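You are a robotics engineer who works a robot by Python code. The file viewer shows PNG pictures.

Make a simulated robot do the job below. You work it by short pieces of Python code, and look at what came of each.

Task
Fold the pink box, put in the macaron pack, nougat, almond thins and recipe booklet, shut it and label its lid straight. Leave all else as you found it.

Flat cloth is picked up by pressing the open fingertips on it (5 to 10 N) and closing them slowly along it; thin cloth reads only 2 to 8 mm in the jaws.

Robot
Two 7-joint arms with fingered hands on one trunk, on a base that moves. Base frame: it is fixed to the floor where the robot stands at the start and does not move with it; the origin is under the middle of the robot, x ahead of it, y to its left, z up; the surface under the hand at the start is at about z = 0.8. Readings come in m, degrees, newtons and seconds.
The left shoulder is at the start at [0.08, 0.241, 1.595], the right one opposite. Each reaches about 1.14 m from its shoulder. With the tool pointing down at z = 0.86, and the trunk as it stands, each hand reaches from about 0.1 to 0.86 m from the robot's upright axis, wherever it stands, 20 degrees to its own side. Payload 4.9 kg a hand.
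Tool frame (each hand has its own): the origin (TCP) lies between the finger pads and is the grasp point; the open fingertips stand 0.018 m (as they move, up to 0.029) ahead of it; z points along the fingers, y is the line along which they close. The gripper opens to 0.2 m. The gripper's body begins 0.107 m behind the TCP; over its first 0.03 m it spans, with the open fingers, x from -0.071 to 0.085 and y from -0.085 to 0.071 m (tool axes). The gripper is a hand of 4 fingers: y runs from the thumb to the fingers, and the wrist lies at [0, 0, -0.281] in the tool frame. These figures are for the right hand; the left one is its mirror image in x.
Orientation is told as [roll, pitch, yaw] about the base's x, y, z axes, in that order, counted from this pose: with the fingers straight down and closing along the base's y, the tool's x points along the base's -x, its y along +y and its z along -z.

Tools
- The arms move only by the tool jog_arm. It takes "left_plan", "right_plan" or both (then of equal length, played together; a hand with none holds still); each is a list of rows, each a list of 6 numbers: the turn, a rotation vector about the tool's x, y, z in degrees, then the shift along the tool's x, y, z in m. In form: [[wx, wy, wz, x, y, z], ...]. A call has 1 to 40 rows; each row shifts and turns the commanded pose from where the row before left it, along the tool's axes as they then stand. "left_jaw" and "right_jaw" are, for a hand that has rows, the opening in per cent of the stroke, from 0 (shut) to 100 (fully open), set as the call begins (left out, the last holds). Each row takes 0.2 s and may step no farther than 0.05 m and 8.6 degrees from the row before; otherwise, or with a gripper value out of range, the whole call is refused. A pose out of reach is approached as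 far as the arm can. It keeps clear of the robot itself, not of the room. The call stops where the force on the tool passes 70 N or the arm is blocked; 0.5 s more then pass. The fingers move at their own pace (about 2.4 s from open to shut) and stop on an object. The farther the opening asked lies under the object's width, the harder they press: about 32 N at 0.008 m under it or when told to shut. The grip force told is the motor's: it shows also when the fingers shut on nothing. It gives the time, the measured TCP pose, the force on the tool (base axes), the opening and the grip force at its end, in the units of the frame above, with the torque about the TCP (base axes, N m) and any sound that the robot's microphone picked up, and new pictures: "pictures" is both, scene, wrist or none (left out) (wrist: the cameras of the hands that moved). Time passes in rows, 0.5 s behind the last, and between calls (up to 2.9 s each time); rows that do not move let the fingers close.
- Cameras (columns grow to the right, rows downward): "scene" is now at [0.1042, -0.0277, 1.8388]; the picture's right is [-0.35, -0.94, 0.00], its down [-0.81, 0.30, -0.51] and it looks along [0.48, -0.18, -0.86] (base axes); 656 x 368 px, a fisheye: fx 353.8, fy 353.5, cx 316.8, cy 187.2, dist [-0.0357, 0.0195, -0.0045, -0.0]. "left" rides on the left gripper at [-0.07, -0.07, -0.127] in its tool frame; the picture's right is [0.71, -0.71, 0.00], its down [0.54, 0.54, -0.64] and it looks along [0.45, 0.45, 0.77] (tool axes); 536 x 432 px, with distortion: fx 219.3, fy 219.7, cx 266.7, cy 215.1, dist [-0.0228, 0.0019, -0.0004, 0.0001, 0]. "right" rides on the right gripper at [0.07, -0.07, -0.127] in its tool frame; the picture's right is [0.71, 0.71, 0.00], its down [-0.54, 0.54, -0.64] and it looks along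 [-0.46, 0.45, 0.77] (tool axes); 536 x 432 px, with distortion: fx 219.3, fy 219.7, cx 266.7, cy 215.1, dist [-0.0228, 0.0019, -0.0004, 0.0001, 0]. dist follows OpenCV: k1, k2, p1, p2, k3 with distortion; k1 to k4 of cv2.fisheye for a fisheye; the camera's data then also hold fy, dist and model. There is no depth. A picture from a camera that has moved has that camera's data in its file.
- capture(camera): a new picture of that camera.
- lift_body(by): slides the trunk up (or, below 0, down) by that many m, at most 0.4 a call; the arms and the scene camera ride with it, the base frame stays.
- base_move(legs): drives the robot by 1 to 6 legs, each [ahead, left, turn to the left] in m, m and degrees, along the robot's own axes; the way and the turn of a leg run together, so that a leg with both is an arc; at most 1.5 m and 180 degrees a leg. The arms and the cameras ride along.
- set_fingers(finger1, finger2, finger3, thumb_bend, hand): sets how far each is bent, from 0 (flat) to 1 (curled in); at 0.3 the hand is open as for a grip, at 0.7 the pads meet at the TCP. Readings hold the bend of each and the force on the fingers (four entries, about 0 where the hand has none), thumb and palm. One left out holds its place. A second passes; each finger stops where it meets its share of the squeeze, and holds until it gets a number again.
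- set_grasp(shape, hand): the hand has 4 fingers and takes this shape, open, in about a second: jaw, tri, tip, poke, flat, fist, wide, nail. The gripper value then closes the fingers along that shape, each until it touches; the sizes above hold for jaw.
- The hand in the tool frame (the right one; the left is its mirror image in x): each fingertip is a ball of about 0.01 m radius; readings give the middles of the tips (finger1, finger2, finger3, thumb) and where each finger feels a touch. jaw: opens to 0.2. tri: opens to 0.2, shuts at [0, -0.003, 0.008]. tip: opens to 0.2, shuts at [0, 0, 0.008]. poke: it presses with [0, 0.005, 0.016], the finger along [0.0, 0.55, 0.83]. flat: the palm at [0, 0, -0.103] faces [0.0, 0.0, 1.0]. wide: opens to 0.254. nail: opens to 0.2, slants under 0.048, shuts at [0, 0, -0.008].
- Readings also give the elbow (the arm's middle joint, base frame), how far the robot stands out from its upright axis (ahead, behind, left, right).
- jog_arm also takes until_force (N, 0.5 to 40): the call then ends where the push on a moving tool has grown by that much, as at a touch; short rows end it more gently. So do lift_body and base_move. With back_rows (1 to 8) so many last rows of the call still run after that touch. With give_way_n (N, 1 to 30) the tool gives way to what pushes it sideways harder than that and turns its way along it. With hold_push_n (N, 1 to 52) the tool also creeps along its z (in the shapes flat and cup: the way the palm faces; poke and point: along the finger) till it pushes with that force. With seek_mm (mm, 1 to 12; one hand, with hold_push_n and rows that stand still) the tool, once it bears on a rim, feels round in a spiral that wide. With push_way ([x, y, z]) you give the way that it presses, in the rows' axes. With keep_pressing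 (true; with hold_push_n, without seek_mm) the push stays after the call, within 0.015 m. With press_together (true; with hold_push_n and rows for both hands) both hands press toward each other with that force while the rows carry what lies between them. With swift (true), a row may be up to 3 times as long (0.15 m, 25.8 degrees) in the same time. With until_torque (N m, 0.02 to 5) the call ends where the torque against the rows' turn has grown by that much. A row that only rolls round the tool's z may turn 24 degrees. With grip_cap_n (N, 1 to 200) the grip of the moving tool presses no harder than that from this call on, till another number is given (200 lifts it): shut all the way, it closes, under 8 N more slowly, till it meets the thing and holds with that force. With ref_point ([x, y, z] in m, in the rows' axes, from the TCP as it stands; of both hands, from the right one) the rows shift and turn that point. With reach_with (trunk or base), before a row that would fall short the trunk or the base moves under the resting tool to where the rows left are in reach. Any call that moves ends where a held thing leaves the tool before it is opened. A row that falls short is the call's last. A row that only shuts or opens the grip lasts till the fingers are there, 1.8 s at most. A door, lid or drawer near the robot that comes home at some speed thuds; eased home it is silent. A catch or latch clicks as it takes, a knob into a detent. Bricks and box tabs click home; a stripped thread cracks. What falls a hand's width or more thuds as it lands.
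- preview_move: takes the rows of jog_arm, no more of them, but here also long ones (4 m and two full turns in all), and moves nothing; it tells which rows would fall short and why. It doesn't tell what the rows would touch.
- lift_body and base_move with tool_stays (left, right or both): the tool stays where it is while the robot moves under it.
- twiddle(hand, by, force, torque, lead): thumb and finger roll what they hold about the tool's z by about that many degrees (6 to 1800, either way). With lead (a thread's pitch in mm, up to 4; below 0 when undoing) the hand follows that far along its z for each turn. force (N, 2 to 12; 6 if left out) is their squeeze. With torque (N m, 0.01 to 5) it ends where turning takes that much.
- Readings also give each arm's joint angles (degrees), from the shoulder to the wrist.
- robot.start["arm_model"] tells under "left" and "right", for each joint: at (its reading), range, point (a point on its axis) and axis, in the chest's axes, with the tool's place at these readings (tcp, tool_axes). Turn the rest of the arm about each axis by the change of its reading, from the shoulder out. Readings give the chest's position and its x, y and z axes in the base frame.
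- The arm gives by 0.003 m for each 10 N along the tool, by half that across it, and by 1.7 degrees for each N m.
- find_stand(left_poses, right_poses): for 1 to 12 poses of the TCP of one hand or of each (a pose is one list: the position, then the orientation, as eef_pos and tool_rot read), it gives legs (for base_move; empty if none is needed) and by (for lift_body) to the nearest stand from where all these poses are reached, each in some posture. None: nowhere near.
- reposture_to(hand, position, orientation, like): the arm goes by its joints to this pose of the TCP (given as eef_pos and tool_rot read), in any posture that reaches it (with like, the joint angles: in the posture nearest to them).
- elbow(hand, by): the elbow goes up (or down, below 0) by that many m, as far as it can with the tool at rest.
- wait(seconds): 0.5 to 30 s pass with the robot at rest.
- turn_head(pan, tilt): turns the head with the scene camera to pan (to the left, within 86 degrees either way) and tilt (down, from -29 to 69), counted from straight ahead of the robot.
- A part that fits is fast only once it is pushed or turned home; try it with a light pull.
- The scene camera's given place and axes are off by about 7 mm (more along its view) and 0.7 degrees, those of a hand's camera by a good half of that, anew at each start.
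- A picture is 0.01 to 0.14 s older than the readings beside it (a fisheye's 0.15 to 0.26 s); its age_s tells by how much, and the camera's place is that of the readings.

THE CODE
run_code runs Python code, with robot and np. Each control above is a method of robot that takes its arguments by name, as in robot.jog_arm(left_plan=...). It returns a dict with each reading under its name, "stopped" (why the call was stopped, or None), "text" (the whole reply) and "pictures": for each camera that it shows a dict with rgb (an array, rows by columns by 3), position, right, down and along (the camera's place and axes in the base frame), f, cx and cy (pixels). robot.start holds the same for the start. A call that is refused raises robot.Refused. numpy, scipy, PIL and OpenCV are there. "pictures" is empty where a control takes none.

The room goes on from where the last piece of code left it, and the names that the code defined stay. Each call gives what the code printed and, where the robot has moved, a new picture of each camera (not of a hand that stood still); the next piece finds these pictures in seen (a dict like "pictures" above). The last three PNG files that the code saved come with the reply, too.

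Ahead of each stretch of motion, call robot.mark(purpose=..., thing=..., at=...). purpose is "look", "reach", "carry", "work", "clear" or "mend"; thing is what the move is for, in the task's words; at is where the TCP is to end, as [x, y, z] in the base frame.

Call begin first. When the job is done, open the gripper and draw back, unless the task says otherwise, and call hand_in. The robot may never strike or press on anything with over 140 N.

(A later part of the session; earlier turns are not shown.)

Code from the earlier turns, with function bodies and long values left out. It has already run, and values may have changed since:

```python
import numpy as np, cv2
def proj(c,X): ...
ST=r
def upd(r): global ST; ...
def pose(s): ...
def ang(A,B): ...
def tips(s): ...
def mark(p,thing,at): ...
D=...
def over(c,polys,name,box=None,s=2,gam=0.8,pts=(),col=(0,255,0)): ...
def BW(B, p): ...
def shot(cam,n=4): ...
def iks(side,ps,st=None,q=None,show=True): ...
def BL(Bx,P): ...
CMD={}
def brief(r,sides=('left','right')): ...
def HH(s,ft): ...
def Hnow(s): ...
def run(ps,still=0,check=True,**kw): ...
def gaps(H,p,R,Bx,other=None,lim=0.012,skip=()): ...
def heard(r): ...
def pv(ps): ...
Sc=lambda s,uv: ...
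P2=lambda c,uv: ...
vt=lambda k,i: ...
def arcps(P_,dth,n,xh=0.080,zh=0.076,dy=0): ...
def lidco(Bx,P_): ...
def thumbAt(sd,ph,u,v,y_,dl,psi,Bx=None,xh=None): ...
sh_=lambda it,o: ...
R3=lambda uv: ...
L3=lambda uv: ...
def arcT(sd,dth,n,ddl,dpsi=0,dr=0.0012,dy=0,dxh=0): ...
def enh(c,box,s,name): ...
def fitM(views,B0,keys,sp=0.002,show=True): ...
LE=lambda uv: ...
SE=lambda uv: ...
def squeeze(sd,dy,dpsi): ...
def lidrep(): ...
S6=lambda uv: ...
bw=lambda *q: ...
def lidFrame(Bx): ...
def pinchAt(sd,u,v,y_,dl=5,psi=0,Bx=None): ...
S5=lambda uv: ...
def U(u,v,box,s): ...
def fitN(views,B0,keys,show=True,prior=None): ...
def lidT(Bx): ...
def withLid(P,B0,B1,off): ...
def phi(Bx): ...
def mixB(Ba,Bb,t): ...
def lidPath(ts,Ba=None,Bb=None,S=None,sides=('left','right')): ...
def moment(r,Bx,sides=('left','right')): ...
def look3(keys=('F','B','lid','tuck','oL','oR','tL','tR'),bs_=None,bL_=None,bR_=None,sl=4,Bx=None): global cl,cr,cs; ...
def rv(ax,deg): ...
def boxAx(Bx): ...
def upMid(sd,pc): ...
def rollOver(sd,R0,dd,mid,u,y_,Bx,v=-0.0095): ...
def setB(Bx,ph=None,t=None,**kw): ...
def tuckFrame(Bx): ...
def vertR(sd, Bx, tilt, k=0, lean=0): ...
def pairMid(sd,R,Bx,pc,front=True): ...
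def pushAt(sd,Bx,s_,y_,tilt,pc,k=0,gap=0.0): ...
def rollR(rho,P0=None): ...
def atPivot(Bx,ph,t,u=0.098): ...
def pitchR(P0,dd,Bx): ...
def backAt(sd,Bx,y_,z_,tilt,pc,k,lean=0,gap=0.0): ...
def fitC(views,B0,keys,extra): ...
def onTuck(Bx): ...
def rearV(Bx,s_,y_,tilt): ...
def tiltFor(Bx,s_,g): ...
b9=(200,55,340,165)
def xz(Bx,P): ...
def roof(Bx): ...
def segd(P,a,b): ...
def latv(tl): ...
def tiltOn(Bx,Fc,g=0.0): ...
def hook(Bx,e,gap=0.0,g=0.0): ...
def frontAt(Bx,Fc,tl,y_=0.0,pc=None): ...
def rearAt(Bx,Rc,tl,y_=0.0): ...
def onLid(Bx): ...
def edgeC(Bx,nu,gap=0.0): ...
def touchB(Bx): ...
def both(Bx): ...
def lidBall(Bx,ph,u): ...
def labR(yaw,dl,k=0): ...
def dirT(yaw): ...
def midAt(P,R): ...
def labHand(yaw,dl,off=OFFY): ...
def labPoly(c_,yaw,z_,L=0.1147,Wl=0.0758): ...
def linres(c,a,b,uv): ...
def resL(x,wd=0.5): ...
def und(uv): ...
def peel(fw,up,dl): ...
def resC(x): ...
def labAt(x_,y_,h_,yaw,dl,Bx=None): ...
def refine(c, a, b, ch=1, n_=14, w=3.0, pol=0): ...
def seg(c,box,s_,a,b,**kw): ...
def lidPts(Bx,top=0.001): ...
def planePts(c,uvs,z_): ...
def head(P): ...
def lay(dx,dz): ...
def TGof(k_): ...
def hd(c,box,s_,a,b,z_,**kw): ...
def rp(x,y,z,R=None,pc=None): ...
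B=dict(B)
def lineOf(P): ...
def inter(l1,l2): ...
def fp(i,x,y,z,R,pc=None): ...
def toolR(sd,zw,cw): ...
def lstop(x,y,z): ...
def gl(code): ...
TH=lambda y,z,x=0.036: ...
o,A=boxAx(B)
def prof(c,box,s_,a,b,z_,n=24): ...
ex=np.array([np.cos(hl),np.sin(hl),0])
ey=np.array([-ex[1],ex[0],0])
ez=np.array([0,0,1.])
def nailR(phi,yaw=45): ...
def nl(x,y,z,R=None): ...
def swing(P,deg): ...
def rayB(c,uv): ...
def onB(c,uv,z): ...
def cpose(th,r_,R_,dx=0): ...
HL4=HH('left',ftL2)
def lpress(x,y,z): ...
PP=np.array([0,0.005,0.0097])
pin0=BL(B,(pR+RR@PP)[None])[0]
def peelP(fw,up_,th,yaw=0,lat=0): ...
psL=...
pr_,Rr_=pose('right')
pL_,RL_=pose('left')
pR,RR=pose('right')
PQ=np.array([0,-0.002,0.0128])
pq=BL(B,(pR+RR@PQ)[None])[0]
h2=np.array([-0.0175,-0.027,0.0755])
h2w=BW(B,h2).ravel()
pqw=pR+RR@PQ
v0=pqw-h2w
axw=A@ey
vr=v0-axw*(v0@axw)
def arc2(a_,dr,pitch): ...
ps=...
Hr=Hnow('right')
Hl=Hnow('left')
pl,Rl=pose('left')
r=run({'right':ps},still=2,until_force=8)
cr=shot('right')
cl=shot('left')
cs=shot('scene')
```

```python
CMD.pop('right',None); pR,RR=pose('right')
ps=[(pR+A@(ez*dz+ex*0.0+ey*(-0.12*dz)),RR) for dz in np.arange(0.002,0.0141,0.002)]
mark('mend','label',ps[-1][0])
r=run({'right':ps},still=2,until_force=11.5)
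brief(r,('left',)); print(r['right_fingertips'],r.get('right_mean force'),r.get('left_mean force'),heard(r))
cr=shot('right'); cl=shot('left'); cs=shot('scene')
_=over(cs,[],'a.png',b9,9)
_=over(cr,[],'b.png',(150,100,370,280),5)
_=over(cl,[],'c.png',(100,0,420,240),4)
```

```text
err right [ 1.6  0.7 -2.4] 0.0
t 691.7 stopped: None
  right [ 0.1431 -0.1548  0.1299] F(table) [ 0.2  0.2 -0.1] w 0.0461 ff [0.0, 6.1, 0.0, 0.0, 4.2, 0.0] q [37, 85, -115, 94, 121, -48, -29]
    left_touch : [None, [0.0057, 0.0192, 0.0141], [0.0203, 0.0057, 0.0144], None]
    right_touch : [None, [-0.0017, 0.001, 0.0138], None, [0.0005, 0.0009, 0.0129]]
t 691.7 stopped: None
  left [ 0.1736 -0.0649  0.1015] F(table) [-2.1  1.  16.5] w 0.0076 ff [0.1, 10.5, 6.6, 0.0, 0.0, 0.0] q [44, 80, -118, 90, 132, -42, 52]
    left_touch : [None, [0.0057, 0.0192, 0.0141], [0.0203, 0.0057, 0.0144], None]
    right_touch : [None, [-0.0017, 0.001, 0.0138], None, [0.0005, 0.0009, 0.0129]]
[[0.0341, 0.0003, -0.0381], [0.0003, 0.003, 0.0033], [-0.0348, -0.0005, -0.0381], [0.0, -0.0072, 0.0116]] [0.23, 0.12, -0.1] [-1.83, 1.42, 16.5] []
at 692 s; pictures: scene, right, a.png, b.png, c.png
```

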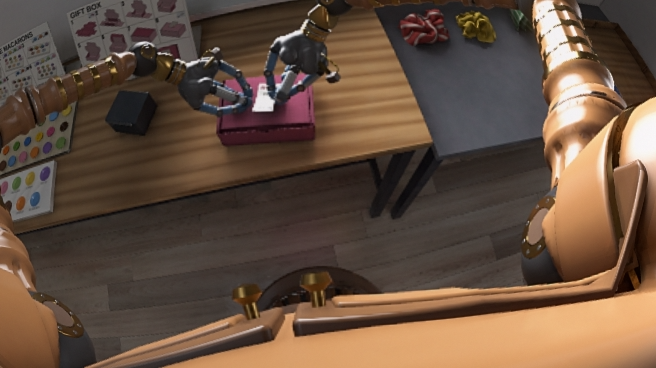

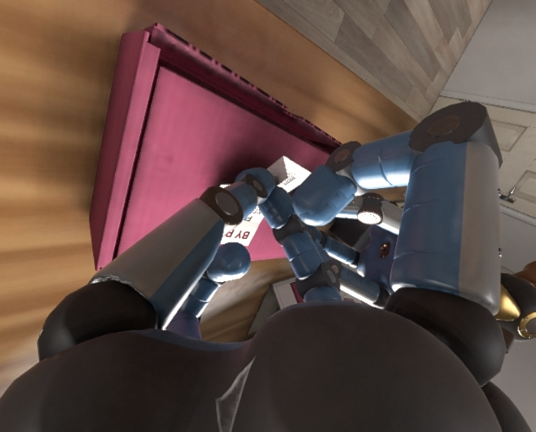

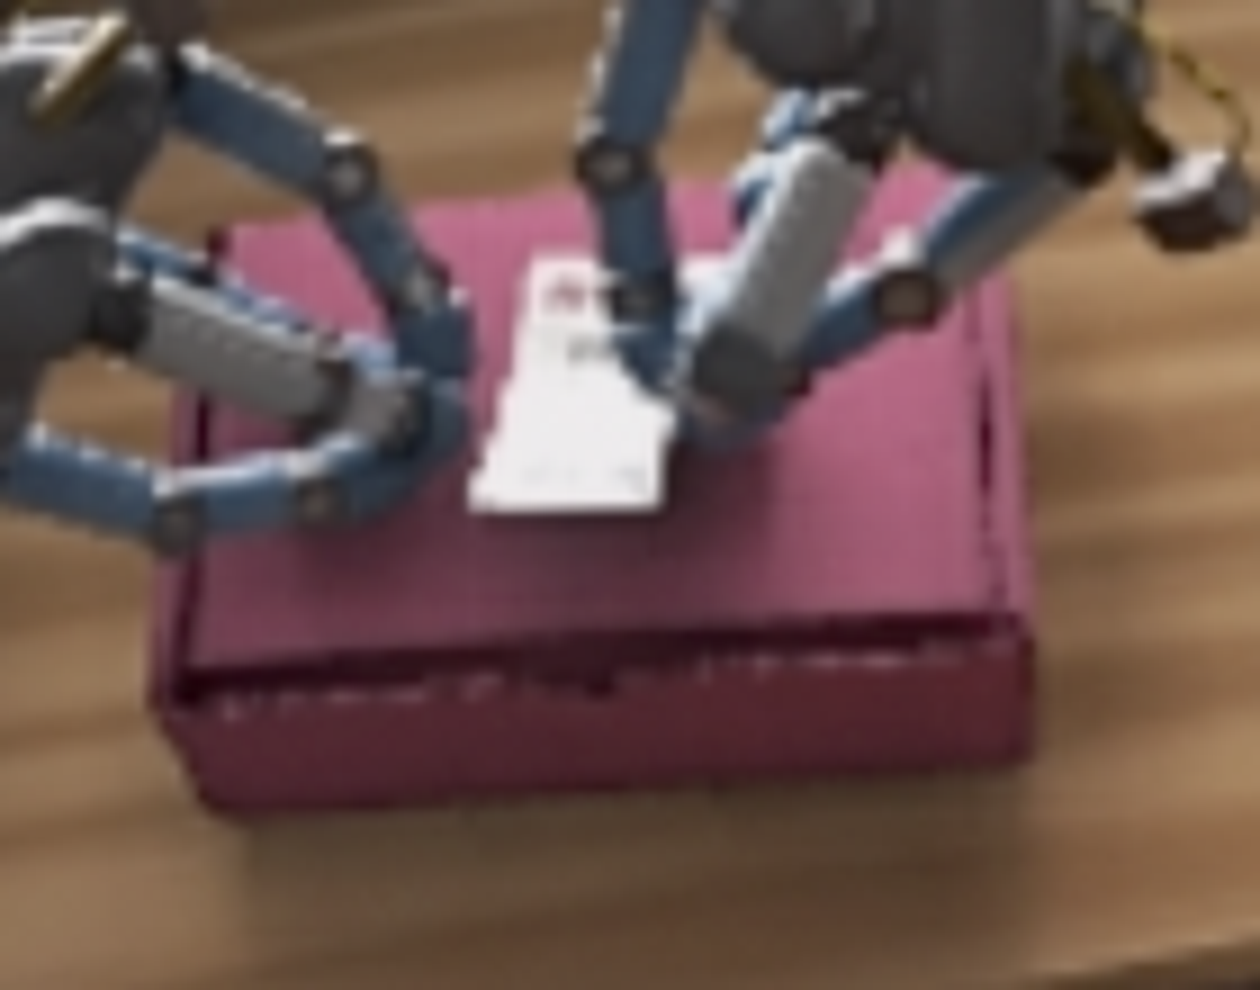

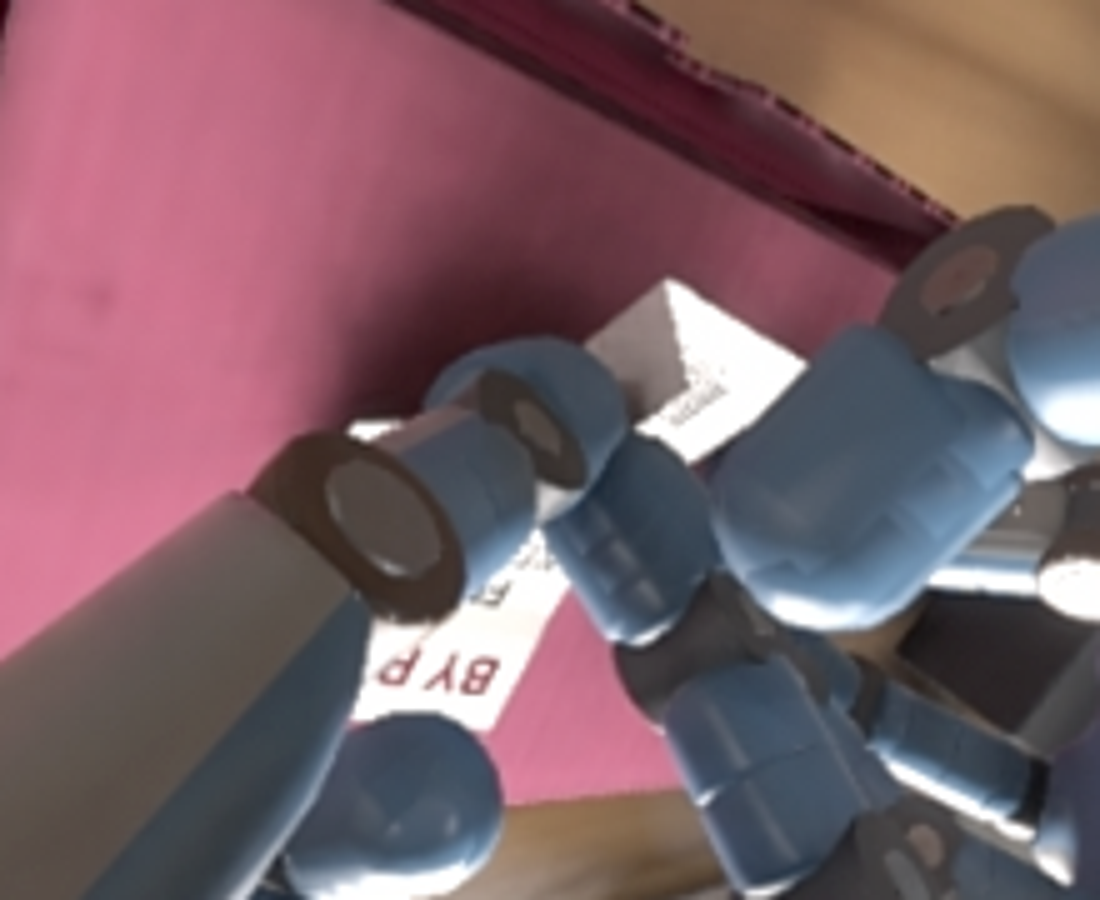

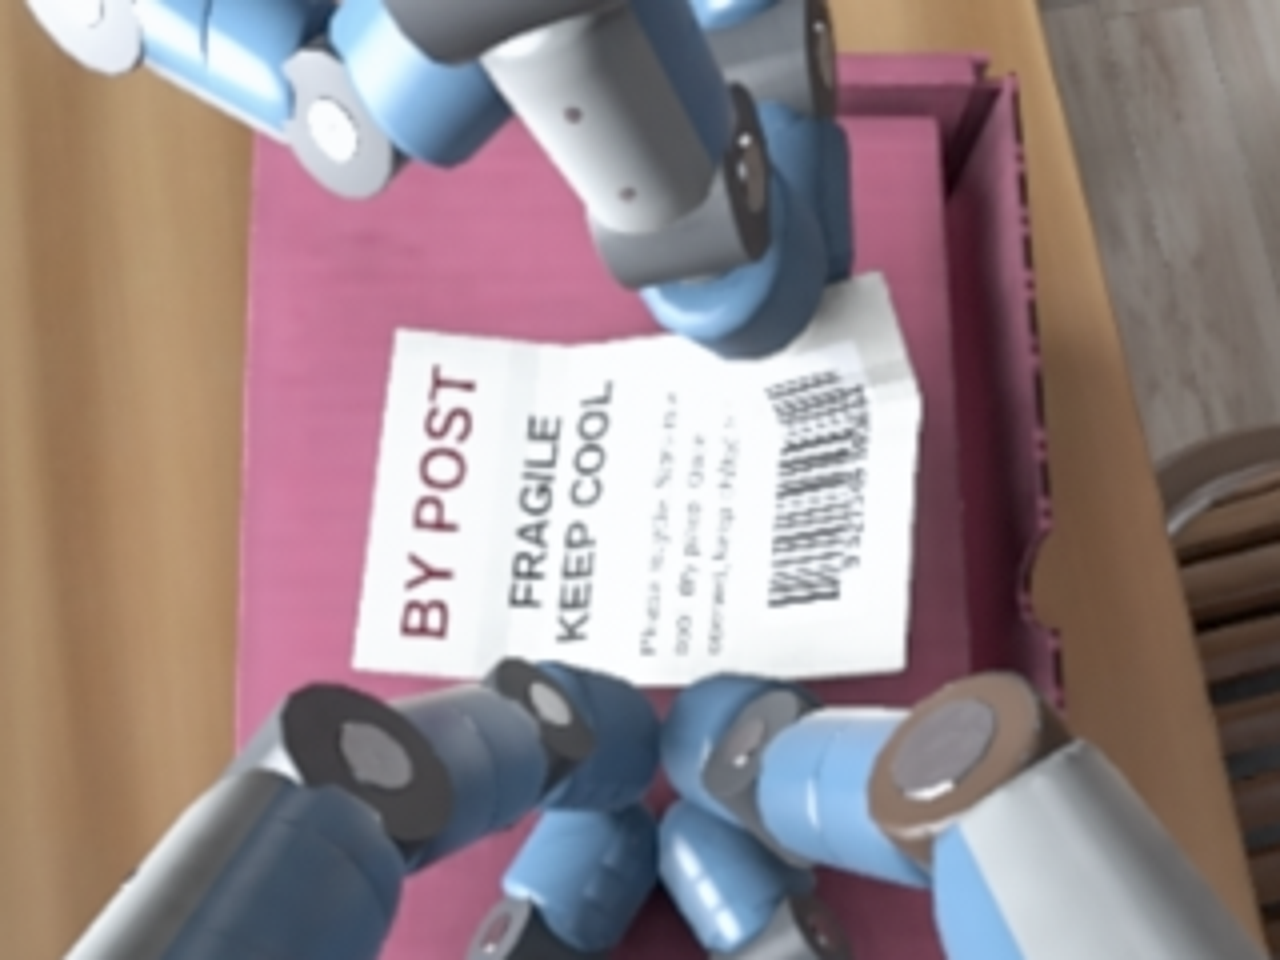

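```python
from scipy.optimize import least_squares
cr=shot('right',8); cl=shot('left',8); cs=shot('scene',8)
Lr_,Wr_=0.1147/3,0.0758/3
def chain(F0,hd_,a0,a1,a2,th,roll=0,thL=0):
    """points in the box frame; F0 = middle of the far edge; a = pitch of each third (near end up)"""
    Q=rv([0,0,1],hd_)@rv([1,0,0],roll); u=[Q@np.array([-np.cos(np.radians(a)),0,np.sin(np.radians(a))]) for a in (a0,a1,a2)]; v=Q[:,1]
    C=[np.array(F0,float)]
    for k in range(3): C.append(C[-1]+Lr_*u[k])
    n2=np.cross(v,u[2]); t_=np.radians(th); fl=-np.cos(t_)*v+np.sin(t_)*n2
    o_=dict(FL=C[0]+1.5*Wr_*v,FR=C[0]-1.5*Wr_*v,L1=C[1]+1.5*Wr_*v,R1=C[1]-1.5*Wr_*v,L2=C[2]+1.5*Wr_*v,NL=C[3]+1.5*Wr_*v,AP=C[3]-0.5*Wr_*v,H2=C[2]-0.5*Wr_*v)
    o_['FC']=o_['AP']+Wr_*fl; o_['FC2']=o_['H2']+Wr_*fl; o_['Rf']=np.c_[-u[2],-fl,np.cross(-u[2],-fl)]
    return o_
bF=(100,0,420,240); bG=(150,100,370,280)
obsL=dict(FL=(353,667),FR=(397,328),NL=(905,667),AP=(921,400),FC=(880,272))
obsR=dict(AP=(668,280),FC=(690,388),FL=(493,730))
obsS=dict(NL=(470,511),AP=(661,512),FL=(530,258))
def pj(c,P): return proj(c,BW(B,P).ravel()[None])[0]
def resC(x):
    ch_=chain([x[0],x[1],0.076],x[2],0,x[3],x[4],x[5]); out=[]
    for k,uv in obsL.items(): out+=list(pj(cl,ch_[k])-U(*uv,bF,4))
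    for k,uv in obsR.items(): out+=list(pj(cr,ch_[k]+x[6:9])-U(*uv,bG,5))
    for k,uv in obsS.items(): out+=list(0.7*(pj(cs,ch_[k]+x[9:12])-U(*uv,b9,9)))
    return np.r_[out,x[6:9]*100,x[9:12]*30]
s_=least_squares(resC,np.r_[0.06,-0.024,-7.3,17,36,68,np.zeros(6)]); xc=s_.x; print(xc.round(4)); print(s_.fun.round(1))
CH=chain([xc[0],xc[1],0.076],xc[2],0,*xc[3:6]); print({k:v.round(4).tolist() for k,v in CH.items() if k!='Rf'})
pR,RR=pose('right'); pq=BL(B,(pR+RR@np.array([0,0.001,0.0133]))[None])[0]; print('pinch',pq.round(4),'in flap',((pq-CH['AP'])@CH['Rf']).round(4))
print('lid far',hd(cl,bF,4,(252,170),(240,700),0.0775,ch=2),'lid front',hd(cl,bF,4,(940,135),(968,660),0.075,ch=0),'label far',hd(cl,bF,4,(395,340),(355,655),0.077,ch=1),'lid right',hd(cl,bF,4,(845,117),(935,119),0.075,ch=0))
pl_=[np.array([BW(B,CH[k]).ravel() for k in ('FL','L1','L2','NL','AP','FC','FC2','H2','R1','FR')])]
_=over(cl,pl_,'c.png',bF,4); _=over(cr,[pl_[0]+A@xc[6:9]],'b.png',bG,5)
```

```text
[ 0.0588 -0.0253 -5.441  12.8192 30.4279 73.7647 -0.0004 -0.0006  0.0016
 -0.0073 -0.0016  0.0057]
[ 0.6 -0.4 -0.1  0.5 -0.4 -0.1 -0.5 -0.3  0.4  0.3  0.3  0.1 -0.2 -0.1
 -0.1 -0.   0.1 -0.  -0.5 -0.1  0.5  0.1 -0.  -0.1  0.2 -0.2 -0.   0.2]
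{'FL': [0.0624, 0.0125, 0.076], 'FR': [0.0552, -0.063, 0.076], 'L1': [0.0243, 0.0161, 0.076], 'R1': [0.0172, -0.0594, 0.076], 'L2': [-0.0128, 0.0196, 0.0845], 'NL': [-0.0456, 0.0227, 0.1038], 'AP': [-0.0504, -0.0276, 0.1038], 'H2': [-0.0176, -0.0307, 0.0845], 'FC': [-0.0388, -0.0358, 0.1248], 'FC2': [-0.006, -0.0389, 0.1054]}
pinch [-0.0198 -0.0348  0.1155] in flap [ 0.0209 -0.026   0.0031]
lid far ((np.float64(-8.76), 0.12), array([ 0.2476, -0.1714,  0.0775])) lid front ((np.float64(-8.6), 0.12), array([ 0.0904, -0.1537,  0.075 ])) label far ((np.float64(-15.14), 0.1), array([ 0.221 , -0.1515,  0.077 ])) lid right ((np.float64(-9.95), 0.04), array([ 0.0907, -0.223 ,  0.075 ]))
at 692 s; pictures: c.png, b.png
```

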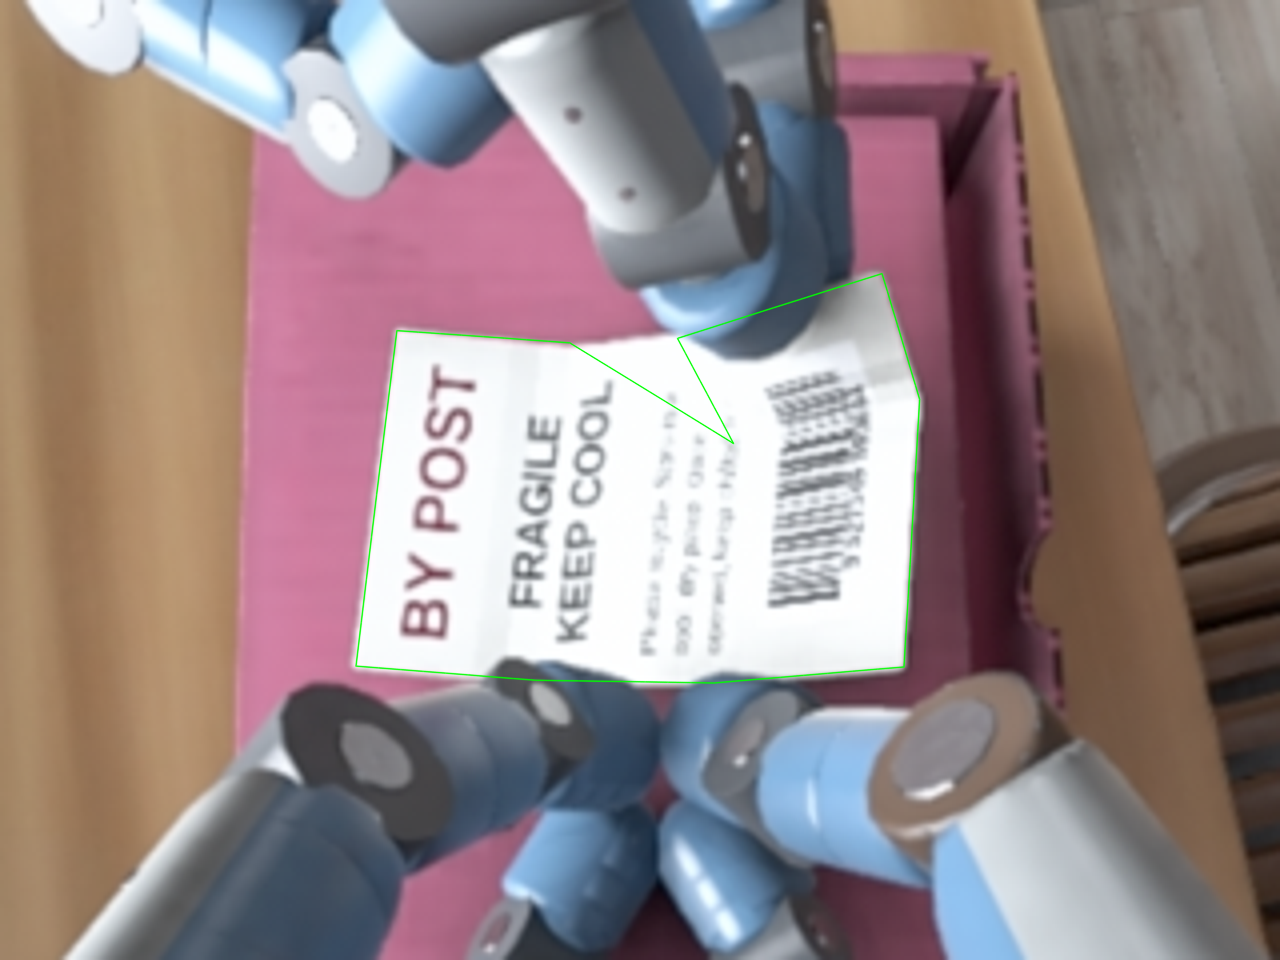

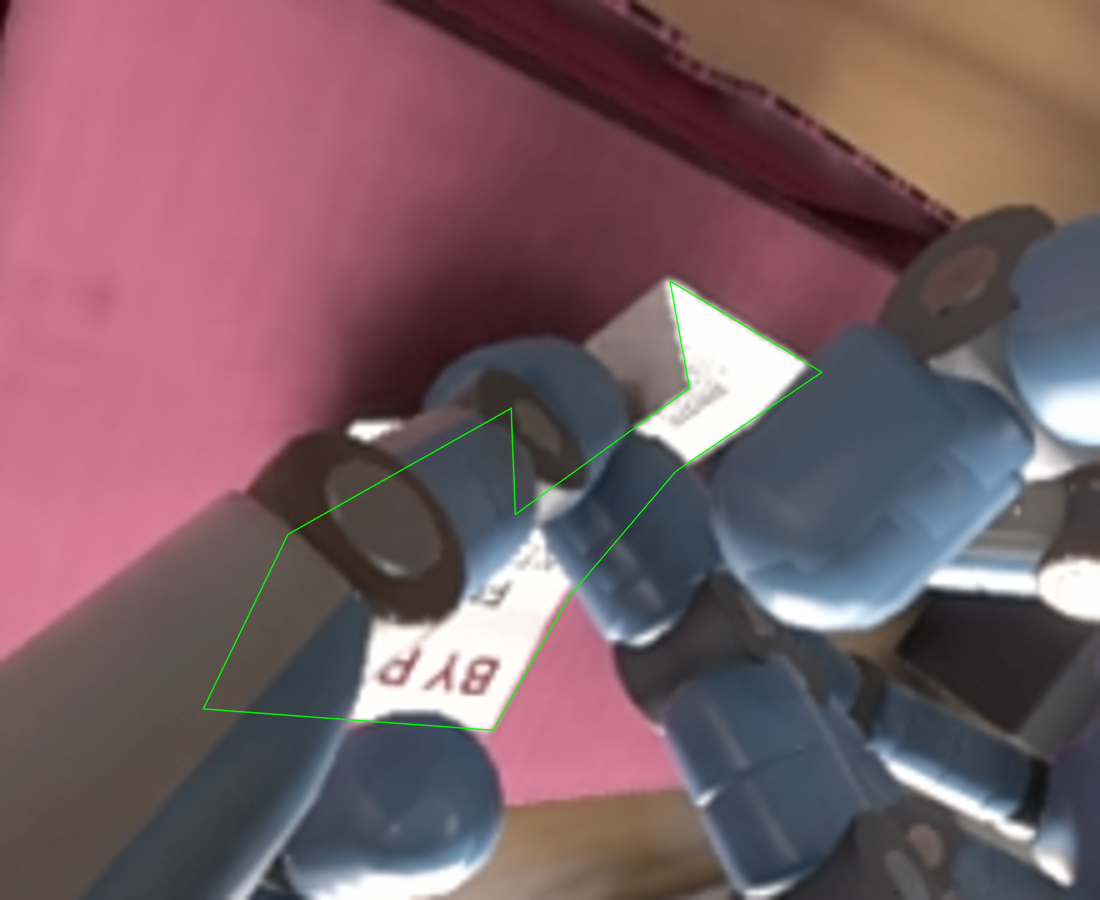

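```python
import inspect
cl=shot('left',6); cr=shot('right',6); cs=shot('scene',6)
_=over(cl,[],'l.png',bF,4); _=over(cr,[],'r.png',bG,5); _=over(cs,[],'s.png',b9,9)
print(ST['text'])
```

```text
t: 691.7
left_eef_pos: [0.5717, -0.099, 0.9015]
left_tool_rot: [-35.7, -30.0, -56.4]
left_force: [-1.4, 2.0, 16.0]
left_mean force: [-1.83, 1.42, 16.5]
left_torque: [0.06, -0.02, -0.05]
left_grip_width: 0.0076
left_finger_force: 0.0
left_shape: jaw
left_bend: [0.68, 0.69, 0.68, 0.68]
left_finger forces: [0.1, 10.5, 6.6, 0.0, 0.0, 0.0]
left_fingertips: [[-0.0148, -0.0002, 0.008], [0.0004, 0.0125, 0.0079], [0.0135, 0.0008, 0.0084], [0.0, -0.0146, 0.0088]]
left_touch: [-, [0.0057, 0.0192, 0.0141], [0.0203, 0.0057, 0.0144], -]
left_joint angles: [44.5, 80.5, -118.0, 90.3, 131.7, -42.1, 52.2]
left_elbow: [0.4401, 0.3875, 1.2976]
right_eef_pos: [0.5234, -0.1808, 0.9299]
right_tool_rot: [26.8, 25.0, -28.6]
right_force: [-0.5, 0.9, 0.3]
right_mean force: [0.23, 0.12, -0.1]
right_torque: [0.0, 0.01, -0.02]
right_grip_width: 0.0461
right_finger_force: 5.4
right_shape: fingers
right_bend: [0.75, 0.73, 0.75, 0.8]
right_finger forces: [0.0, 6.1, 0.0, 0.0, 4.2, 0.0]
right_fingertips: [[0.0341, 0.0003, -0.0381], [0.0003, 0.003, 0.0033], [-0.0348, -0.0005, -0.0381], [0.0, -0.0072, 0.0116]]
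right_touch: [-, [-0.0017, 0.001, 0.0138], -, [0.0005, 0.0009, 0.0129]]
right_joint angles: [36.6, 85.3, -115.2, 94.3, 121.2, -48.5, -28.7]
right_elbow: [0.2714, -0.5923, 1.3397]
right joints allow a turn about the tool's z of: [230.0, -150.0]
trunk travel left (down, up): [-0.409, 0.431]
robot x, y, heading: [-0.0794, -0.0327, -11.9]
stands out: [0.75, 0.3, 0.61, 0.564]
chest position: [-0.0725, -0.0341, 1.3921]
chest axes: [[0.9785, -0.2063, -0.0039], [0.2063, 0.9785, -0.0003], [0.0038, -0.0006, 1.0]]
head pan, tilt: [-11.9, 68.8]
at 692 s; pictures: l.png, r.png, s.png
```

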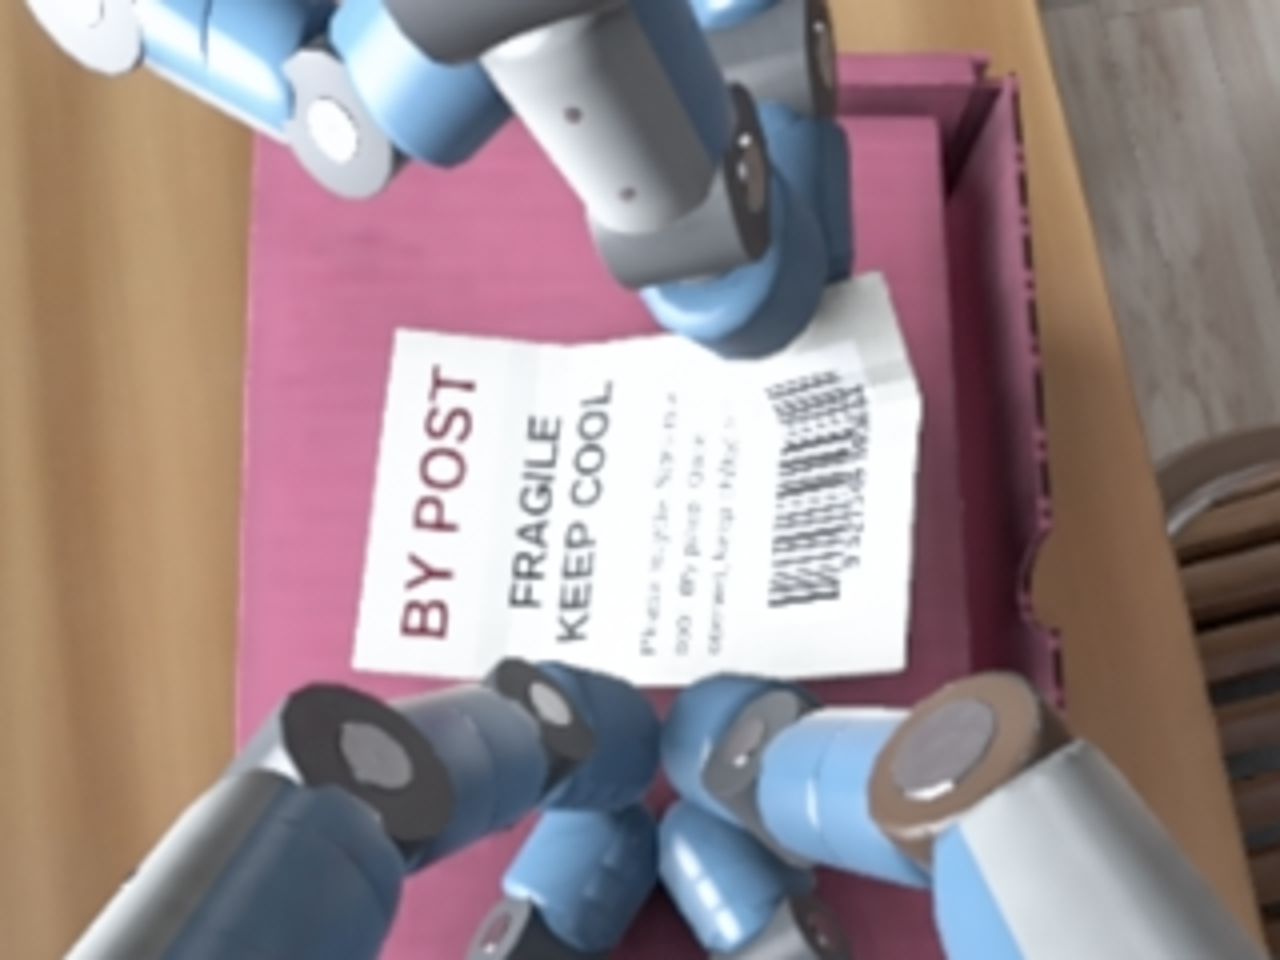

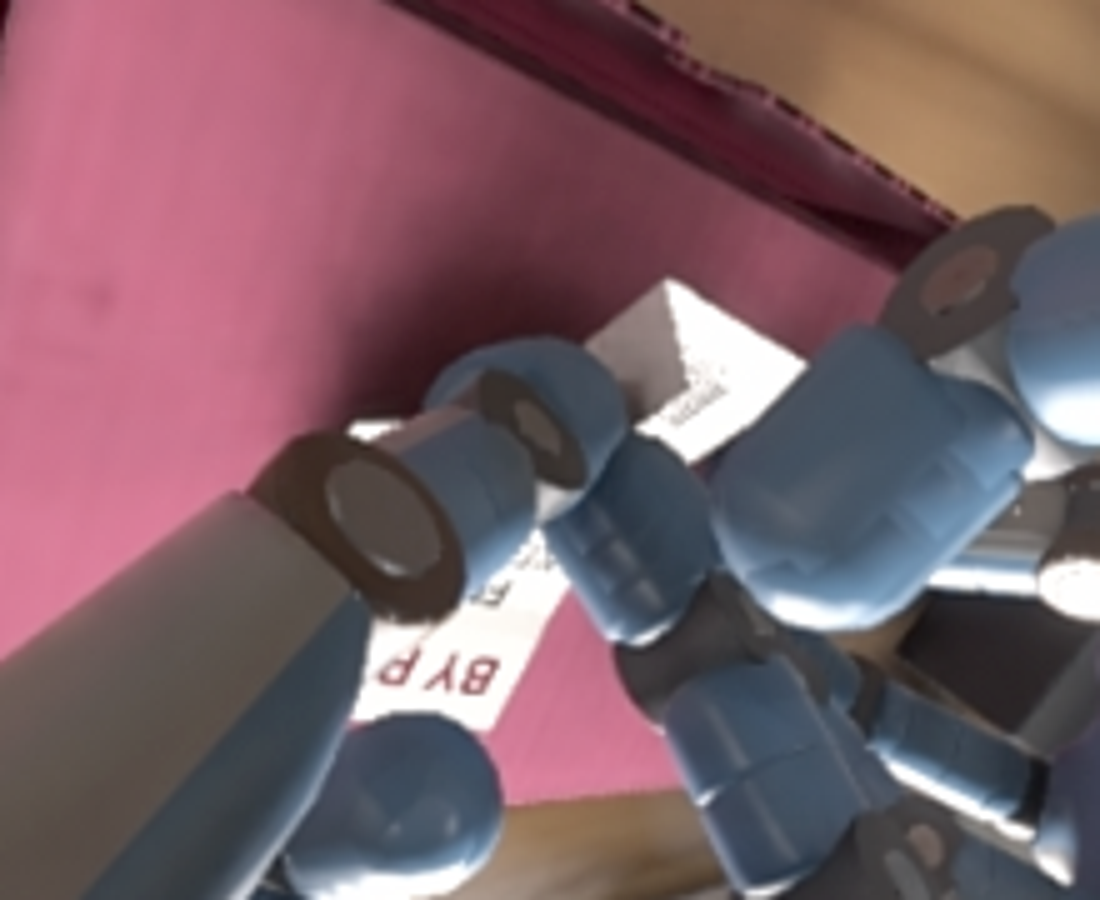

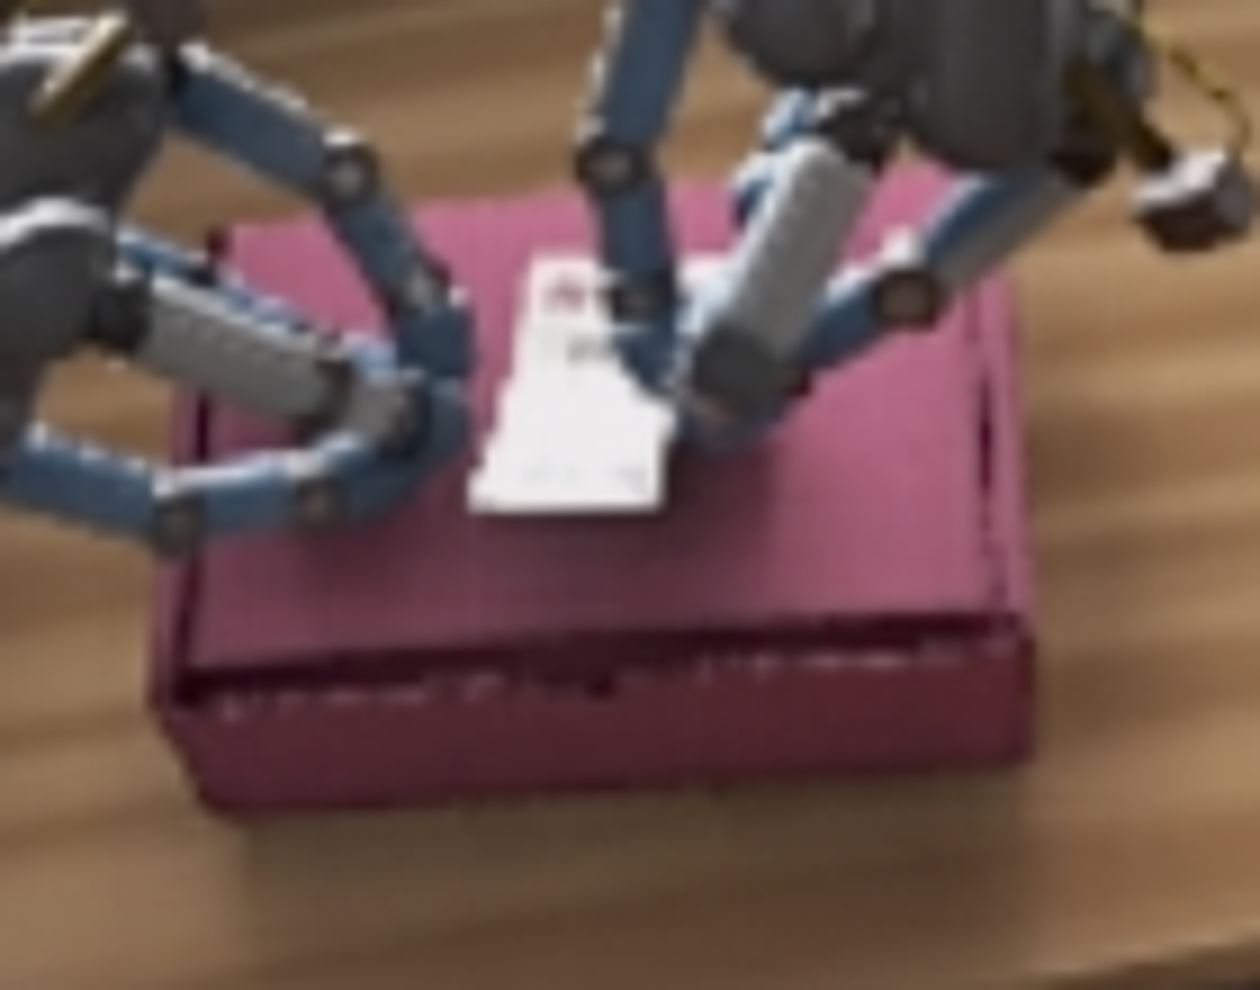

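```python
print(BL(B,tips('left')).round(4)); print(BL(B,tips('right')).round(4))
import linecache
ks=[k for k in linecache.cache.keys() if str(k).startswith('code')]
ks=sorted(ks,key=lambda s:int(s[4:]) if s[4:].isdigit() else -1)
print(ks[-30:])
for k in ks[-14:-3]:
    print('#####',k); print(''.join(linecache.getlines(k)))
print(B); print(D)
```

```text
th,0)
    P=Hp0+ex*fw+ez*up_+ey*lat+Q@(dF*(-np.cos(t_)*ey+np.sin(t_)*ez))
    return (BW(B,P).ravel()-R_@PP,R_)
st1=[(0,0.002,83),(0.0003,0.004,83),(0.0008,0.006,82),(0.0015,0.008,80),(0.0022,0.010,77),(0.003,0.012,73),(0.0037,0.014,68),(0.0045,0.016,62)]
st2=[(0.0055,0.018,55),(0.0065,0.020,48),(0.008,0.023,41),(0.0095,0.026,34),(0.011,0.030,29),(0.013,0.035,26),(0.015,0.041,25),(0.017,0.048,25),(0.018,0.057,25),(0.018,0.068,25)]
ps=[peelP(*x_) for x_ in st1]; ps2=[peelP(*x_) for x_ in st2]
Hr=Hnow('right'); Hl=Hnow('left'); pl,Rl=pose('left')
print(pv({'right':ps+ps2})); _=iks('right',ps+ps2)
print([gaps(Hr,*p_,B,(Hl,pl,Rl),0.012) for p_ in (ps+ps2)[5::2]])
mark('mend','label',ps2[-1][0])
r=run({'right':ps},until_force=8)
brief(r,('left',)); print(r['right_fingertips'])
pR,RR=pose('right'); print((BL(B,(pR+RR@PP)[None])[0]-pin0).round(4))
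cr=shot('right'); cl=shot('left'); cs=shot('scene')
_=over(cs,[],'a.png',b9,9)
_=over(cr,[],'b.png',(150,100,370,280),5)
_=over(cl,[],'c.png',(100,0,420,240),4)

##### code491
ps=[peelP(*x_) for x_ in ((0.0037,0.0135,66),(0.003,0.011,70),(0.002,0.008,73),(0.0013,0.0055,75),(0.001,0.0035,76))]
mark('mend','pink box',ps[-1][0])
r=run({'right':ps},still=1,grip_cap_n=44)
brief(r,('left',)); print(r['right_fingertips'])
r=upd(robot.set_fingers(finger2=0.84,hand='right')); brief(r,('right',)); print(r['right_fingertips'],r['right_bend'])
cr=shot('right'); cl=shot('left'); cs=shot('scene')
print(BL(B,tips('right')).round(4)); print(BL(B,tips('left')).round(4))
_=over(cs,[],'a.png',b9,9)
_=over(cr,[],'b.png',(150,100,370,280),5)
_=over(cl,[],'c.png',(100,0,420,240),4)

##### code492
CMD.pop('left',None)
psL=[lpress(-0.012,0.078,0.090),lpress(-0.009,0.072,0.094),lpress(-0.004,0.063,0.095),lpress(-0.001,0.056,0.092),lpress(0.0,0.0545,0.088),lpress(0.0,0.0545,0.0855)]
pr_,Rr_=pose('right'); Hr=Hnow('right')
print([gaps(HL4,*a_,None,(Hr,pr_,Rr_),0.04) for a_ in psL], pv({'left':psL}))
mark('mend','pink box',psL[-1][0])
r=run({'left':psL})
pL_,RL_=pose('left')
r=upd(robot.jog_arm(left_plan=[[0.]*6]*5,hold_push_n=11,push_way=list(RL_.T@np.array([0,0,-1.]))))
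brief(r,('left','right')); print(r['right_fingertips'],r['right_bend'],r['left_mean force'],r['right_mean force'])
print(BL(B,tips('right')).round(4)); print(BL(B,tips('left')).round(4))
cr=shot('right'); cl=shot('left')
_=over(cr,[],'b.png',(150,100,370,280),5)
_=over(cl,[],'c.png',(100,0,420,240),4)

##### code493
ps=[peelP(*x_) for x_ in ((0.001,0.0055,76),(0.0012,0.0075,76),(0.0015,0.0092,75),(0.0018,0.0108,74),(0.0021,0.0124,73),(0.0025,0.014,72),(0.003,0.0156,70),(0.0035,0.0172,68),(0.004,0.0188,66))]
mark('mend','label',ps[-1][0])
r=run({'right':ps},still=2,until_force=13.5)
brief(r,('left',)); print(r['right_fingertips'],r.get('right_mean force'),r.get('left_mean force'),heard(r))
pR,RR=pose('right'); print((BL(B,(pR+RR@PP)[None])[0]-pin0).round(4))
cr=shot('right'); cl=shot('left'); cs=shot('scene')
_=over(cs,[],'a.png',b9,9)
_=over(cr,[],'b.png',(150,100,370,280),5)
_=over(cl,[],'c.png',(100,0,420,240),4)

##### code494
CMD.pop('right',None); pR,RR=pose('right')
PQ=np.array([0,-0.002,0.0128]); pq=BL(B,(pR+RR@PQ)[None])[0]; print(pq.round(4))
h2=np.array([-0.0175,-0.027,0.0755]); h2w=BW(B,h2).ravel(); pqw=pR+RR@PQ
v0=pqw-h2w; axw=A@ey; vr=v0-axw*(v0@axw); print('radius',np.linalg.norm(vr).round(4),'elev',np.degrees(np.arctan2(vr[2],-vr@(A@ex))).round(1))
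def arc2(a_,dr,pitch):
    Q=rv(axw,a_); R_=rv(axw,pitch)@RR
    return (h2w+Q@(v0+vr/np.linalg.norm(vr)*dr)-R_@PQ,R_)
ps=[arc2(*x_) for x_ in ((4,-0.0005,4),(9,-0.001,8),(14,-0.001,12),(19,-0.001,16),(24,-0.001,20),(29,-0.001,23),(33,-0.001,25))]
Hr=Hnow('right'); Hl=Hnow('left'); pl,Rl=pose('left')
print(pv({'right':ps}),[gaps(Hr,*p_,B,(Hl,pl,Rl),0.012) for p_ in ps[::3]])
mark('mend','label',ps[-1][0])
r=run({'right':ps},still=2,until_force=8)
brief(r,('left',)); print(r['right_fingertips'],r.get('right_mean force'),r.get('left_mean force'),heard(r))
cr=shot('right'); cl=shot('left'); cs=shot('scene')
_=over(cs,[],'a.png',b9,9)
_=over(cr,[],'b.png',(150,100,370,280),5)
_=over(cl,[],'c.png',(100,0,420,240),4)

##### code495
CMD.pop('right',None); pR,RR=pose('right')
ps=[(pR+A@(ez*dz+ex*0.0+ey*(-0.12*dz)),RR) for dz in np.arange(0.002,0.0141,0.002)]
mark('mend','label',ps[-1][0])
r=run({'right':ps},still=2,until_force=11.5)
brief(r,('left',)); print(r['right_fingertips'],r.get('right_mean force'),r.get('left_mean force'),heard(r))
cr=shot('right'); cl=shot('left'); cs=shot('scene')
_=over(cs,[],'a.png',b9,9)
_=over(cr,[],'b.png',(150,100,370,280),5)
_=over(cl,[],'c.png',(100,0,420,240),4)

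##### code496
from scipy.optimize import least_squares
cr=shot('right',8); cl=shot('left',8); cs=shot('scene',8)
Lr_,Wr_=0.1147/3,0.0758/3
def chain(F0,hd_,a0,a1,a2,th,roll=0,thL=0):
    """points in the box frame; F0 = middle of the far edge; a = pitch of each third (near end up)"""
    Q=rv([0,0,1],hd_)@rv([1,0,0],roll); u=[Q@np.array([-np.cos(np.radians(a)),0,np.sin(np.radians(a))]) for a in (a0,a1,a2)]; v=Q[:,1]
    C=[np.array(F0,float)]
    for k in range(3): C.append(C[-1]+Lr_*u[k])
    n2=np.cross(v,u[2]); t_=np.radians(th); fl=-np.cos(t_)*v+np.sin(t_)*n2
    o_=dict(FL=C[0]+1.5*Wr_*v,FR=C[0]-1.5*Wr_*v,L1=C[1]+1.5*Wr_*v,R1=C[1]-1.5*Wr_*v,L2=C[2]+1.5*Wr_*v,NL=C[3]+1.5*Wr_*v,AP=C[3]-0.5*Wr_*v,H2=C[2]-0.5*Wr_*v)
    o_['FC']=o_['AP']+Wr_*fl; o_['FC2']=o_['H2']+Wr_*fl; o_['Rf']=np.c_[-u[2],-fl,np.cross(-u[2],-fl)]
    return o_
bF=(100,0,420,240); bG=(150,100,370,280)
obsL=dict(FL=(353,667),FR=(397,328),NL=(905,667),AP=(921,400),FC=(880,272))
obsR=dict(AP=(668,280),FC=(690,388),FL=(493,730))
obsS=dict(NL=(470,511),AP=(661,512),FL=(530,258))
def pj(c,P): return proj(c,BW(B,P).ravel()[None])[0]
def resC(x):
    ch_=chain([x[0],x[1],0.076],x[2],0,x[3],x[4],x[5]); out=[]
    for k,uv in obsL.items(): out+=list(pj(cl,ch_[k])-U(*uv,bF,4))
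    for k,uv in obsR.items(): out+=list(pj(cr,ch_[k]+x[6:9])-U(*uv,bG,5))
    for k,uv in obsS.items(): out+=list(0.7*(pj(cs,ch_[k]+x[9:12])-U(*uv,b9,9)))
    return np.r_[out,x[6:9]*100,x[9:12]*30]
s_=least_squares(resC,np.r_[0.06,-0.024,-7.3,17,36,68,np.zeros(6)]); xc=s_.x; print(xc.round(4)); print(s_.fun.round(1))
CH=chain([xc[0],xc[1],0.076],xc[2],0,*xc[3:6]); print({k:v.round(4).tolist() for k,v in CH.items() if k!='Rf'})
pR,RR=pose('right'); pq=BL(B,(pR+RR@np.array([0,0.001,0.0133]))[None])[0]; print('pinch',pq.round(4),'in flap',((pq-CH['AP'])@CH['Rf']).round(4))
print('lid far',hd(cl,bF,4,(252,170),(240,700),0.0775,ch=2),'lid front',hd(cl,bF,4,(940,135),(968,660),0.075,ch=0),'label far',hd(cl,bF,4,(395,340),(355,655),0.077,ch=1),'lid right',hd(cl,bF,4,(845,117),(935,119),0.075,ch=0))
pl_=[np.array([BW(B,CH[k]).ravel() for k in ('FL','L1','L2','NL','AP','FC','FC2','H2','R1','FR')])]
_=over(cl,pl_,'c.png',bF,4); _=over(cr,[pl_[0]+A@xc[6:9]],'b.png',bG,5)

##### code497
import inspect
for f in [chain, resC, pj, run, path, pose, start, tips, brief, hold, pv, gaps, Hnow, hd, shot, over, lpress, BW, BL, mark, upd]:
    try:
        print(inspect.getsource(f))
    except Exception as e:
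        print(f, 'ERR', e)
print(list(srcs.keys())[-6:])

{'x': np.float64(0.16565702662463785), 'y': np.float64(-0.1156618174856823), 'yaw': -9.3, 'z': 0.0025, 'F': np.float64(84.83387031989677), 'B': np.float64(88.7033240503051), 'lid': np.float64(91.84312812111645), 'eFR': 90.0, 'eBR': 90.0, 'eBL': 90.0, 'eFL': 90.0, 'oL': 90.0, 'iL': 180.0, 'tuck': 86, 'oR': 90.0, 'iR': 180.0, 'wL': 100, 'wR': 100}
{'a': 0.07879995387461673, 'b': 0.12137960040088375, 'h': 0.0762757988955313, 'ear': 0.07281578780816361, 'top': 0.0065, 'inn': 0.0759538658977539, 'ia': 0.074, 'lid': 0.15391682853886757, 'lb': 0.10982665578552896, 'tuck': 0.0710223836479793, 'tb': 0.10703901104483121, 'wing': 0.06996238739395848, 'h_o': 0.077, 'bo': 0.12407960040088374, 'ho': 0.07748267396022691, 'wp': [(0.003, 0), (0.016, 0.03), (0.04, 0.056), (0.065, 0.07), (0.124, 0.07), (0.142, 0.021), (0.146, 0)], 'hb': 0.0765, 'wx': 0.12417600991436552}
at 692 s; pictures: none, as the robot has not moved
```

```python
print(BL(B,tips('left')).round(4)); print(BL(B,tips('right')).round(4))
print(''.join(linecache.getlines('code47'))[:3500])
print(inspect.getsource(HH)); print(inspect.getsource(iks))
```

```text
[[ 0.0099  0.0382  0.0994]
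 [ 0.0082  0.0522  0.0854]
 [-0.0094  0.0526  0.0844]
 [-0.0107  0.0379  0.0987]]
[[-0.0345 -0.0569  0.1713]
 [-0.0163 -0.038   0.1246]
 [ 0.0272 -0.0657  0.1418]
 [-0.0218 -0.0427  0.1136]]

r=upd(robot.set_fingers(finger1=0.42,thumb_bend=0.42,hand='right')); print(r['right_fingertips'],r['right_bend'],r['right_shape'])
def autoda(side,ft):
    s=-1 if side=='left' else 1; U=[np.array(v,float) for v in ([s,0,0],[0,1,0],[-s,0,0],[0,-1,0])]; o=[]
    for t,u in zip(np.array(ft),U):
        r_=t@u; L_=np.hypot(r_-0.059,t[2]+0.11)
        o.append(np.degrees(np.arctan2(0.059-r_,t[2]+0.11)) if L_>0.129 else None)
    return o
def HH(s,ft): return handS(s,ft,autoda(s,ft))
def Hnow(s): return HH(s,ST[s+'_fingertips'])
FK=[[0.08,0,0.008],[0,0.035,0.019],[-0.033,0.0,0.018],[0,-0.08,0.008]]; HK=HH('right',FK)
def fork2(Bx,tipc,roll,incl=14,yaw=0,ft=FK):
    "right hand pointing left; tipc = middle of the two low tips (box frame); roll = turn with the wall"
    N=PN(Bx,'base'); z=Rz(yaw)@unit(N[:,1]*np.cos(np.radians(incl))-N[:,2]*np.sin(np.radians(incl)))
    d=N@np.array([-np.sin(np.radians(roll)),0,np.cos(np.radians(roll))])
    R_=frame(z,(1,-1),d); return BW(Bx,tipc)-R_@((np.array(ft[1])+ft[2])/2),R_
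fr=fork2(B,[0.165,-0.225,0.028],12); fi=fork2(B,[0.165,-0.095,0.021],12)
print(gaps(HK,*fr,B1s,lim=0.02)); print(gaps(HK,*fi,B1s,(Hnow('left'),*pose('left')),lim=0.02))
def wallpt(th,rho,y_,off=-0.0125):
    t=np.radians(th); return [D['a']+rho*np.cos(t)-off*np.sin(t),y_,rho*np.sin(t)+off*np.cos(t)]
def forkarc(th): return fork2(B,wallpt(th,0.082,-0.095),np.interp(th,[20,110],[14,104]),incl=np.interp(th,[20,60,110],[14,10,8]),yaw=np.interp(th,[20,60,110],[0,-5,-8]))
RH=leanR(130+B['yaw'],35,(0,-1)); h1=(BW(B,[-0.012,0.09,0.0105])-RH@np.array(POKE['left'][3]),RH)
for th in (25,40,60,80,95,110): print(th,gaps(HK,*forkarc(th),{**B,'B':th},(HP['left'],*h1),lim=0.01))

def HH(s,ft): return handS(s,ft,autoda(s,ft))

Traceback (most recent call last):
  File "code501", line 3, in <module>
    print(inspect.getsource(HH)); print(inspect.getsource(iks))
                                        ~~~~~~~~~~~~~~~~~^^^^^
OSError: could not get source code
at 692 s; pictures: none, as the robot has not moved
```

```python
CMD.pop('right',None)
pR0,RR0=pose('right'); o,A=boxAx(B)
def flapT(ch_): return BW(B,ch_['AP']).ravel(),A@ch_['Rf']
pf0,Rf0=flapT(CH); print(np.linalg.det(Rf0).round(3))
pH=Rf0.T@(pR0-pf0); RH_=Rf0.T@RR0
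def handFor(*a,**k):
    pf,Rf=flapT(chain(*a,**k)); return (pf+Rf@pH,Rf@RH_)
F0=np.array([xc[0],xc[1],0.076]); hd0=xc[2]
stA=[(0,16,31.5,72),(0,20,33,69),(0,24,34.5,66),(0,28,36,63),(0,32,37,60),(0,35,38,57),(0,37,38.5,55)]
ps=[handFor(F0,hd0,*x_) for x_ in stA]
ps+=[(ps[-1][0]+A@(ez*dz+ex*0.25*dz),ps[-1][1]) for dz in (0.002,0.004,0.006,0.008)]
Hr=Hnow('right'); Hl=Hnow('left'); pl,Rl=pose('left')
print(pv({'right':ps})); _=iks('right',ps)
for p_ in ps: print(BL(B,p_[0][None]).round(4),round(ang(p_[1],RR0),1),gaps(Hr,*p_,B,(Hl,pl,Rl),0.02))
```

```text
1.0
every row is in reach
right ik [  48.   74. -110.   93.  129.  -48.  -38.] err 0.0
[[-0.015  -0.0435  0.1276]] 2.1 {}
[[-0.0136 -0.0456  0.1294]] 5.4 {}
[[-0.0122 -0.0476  0.1311]] 8.8 {}
[[-0.0107 -0.0495  0.1327]] 12.1 {}
[[-0.0095 -0.0514  0.1341]] 15.2 {}
[[-0.0086 -0.0532  0.1348]] 18.4 {}
[[-0.008  -0.0544  0.1352]] 20.4 {}
[[-0.0075 -0.0545  0.1372]] 20.4 {}
[[-0.007  -0.0545  0.1392]] 20.4 {}
[[-0.0066 -0.0546  0.1412]] 20.4 {}
[[-0.0061 -0.0547  0.1432]] 20.4 {}
at 692 s; pictures: scene
```

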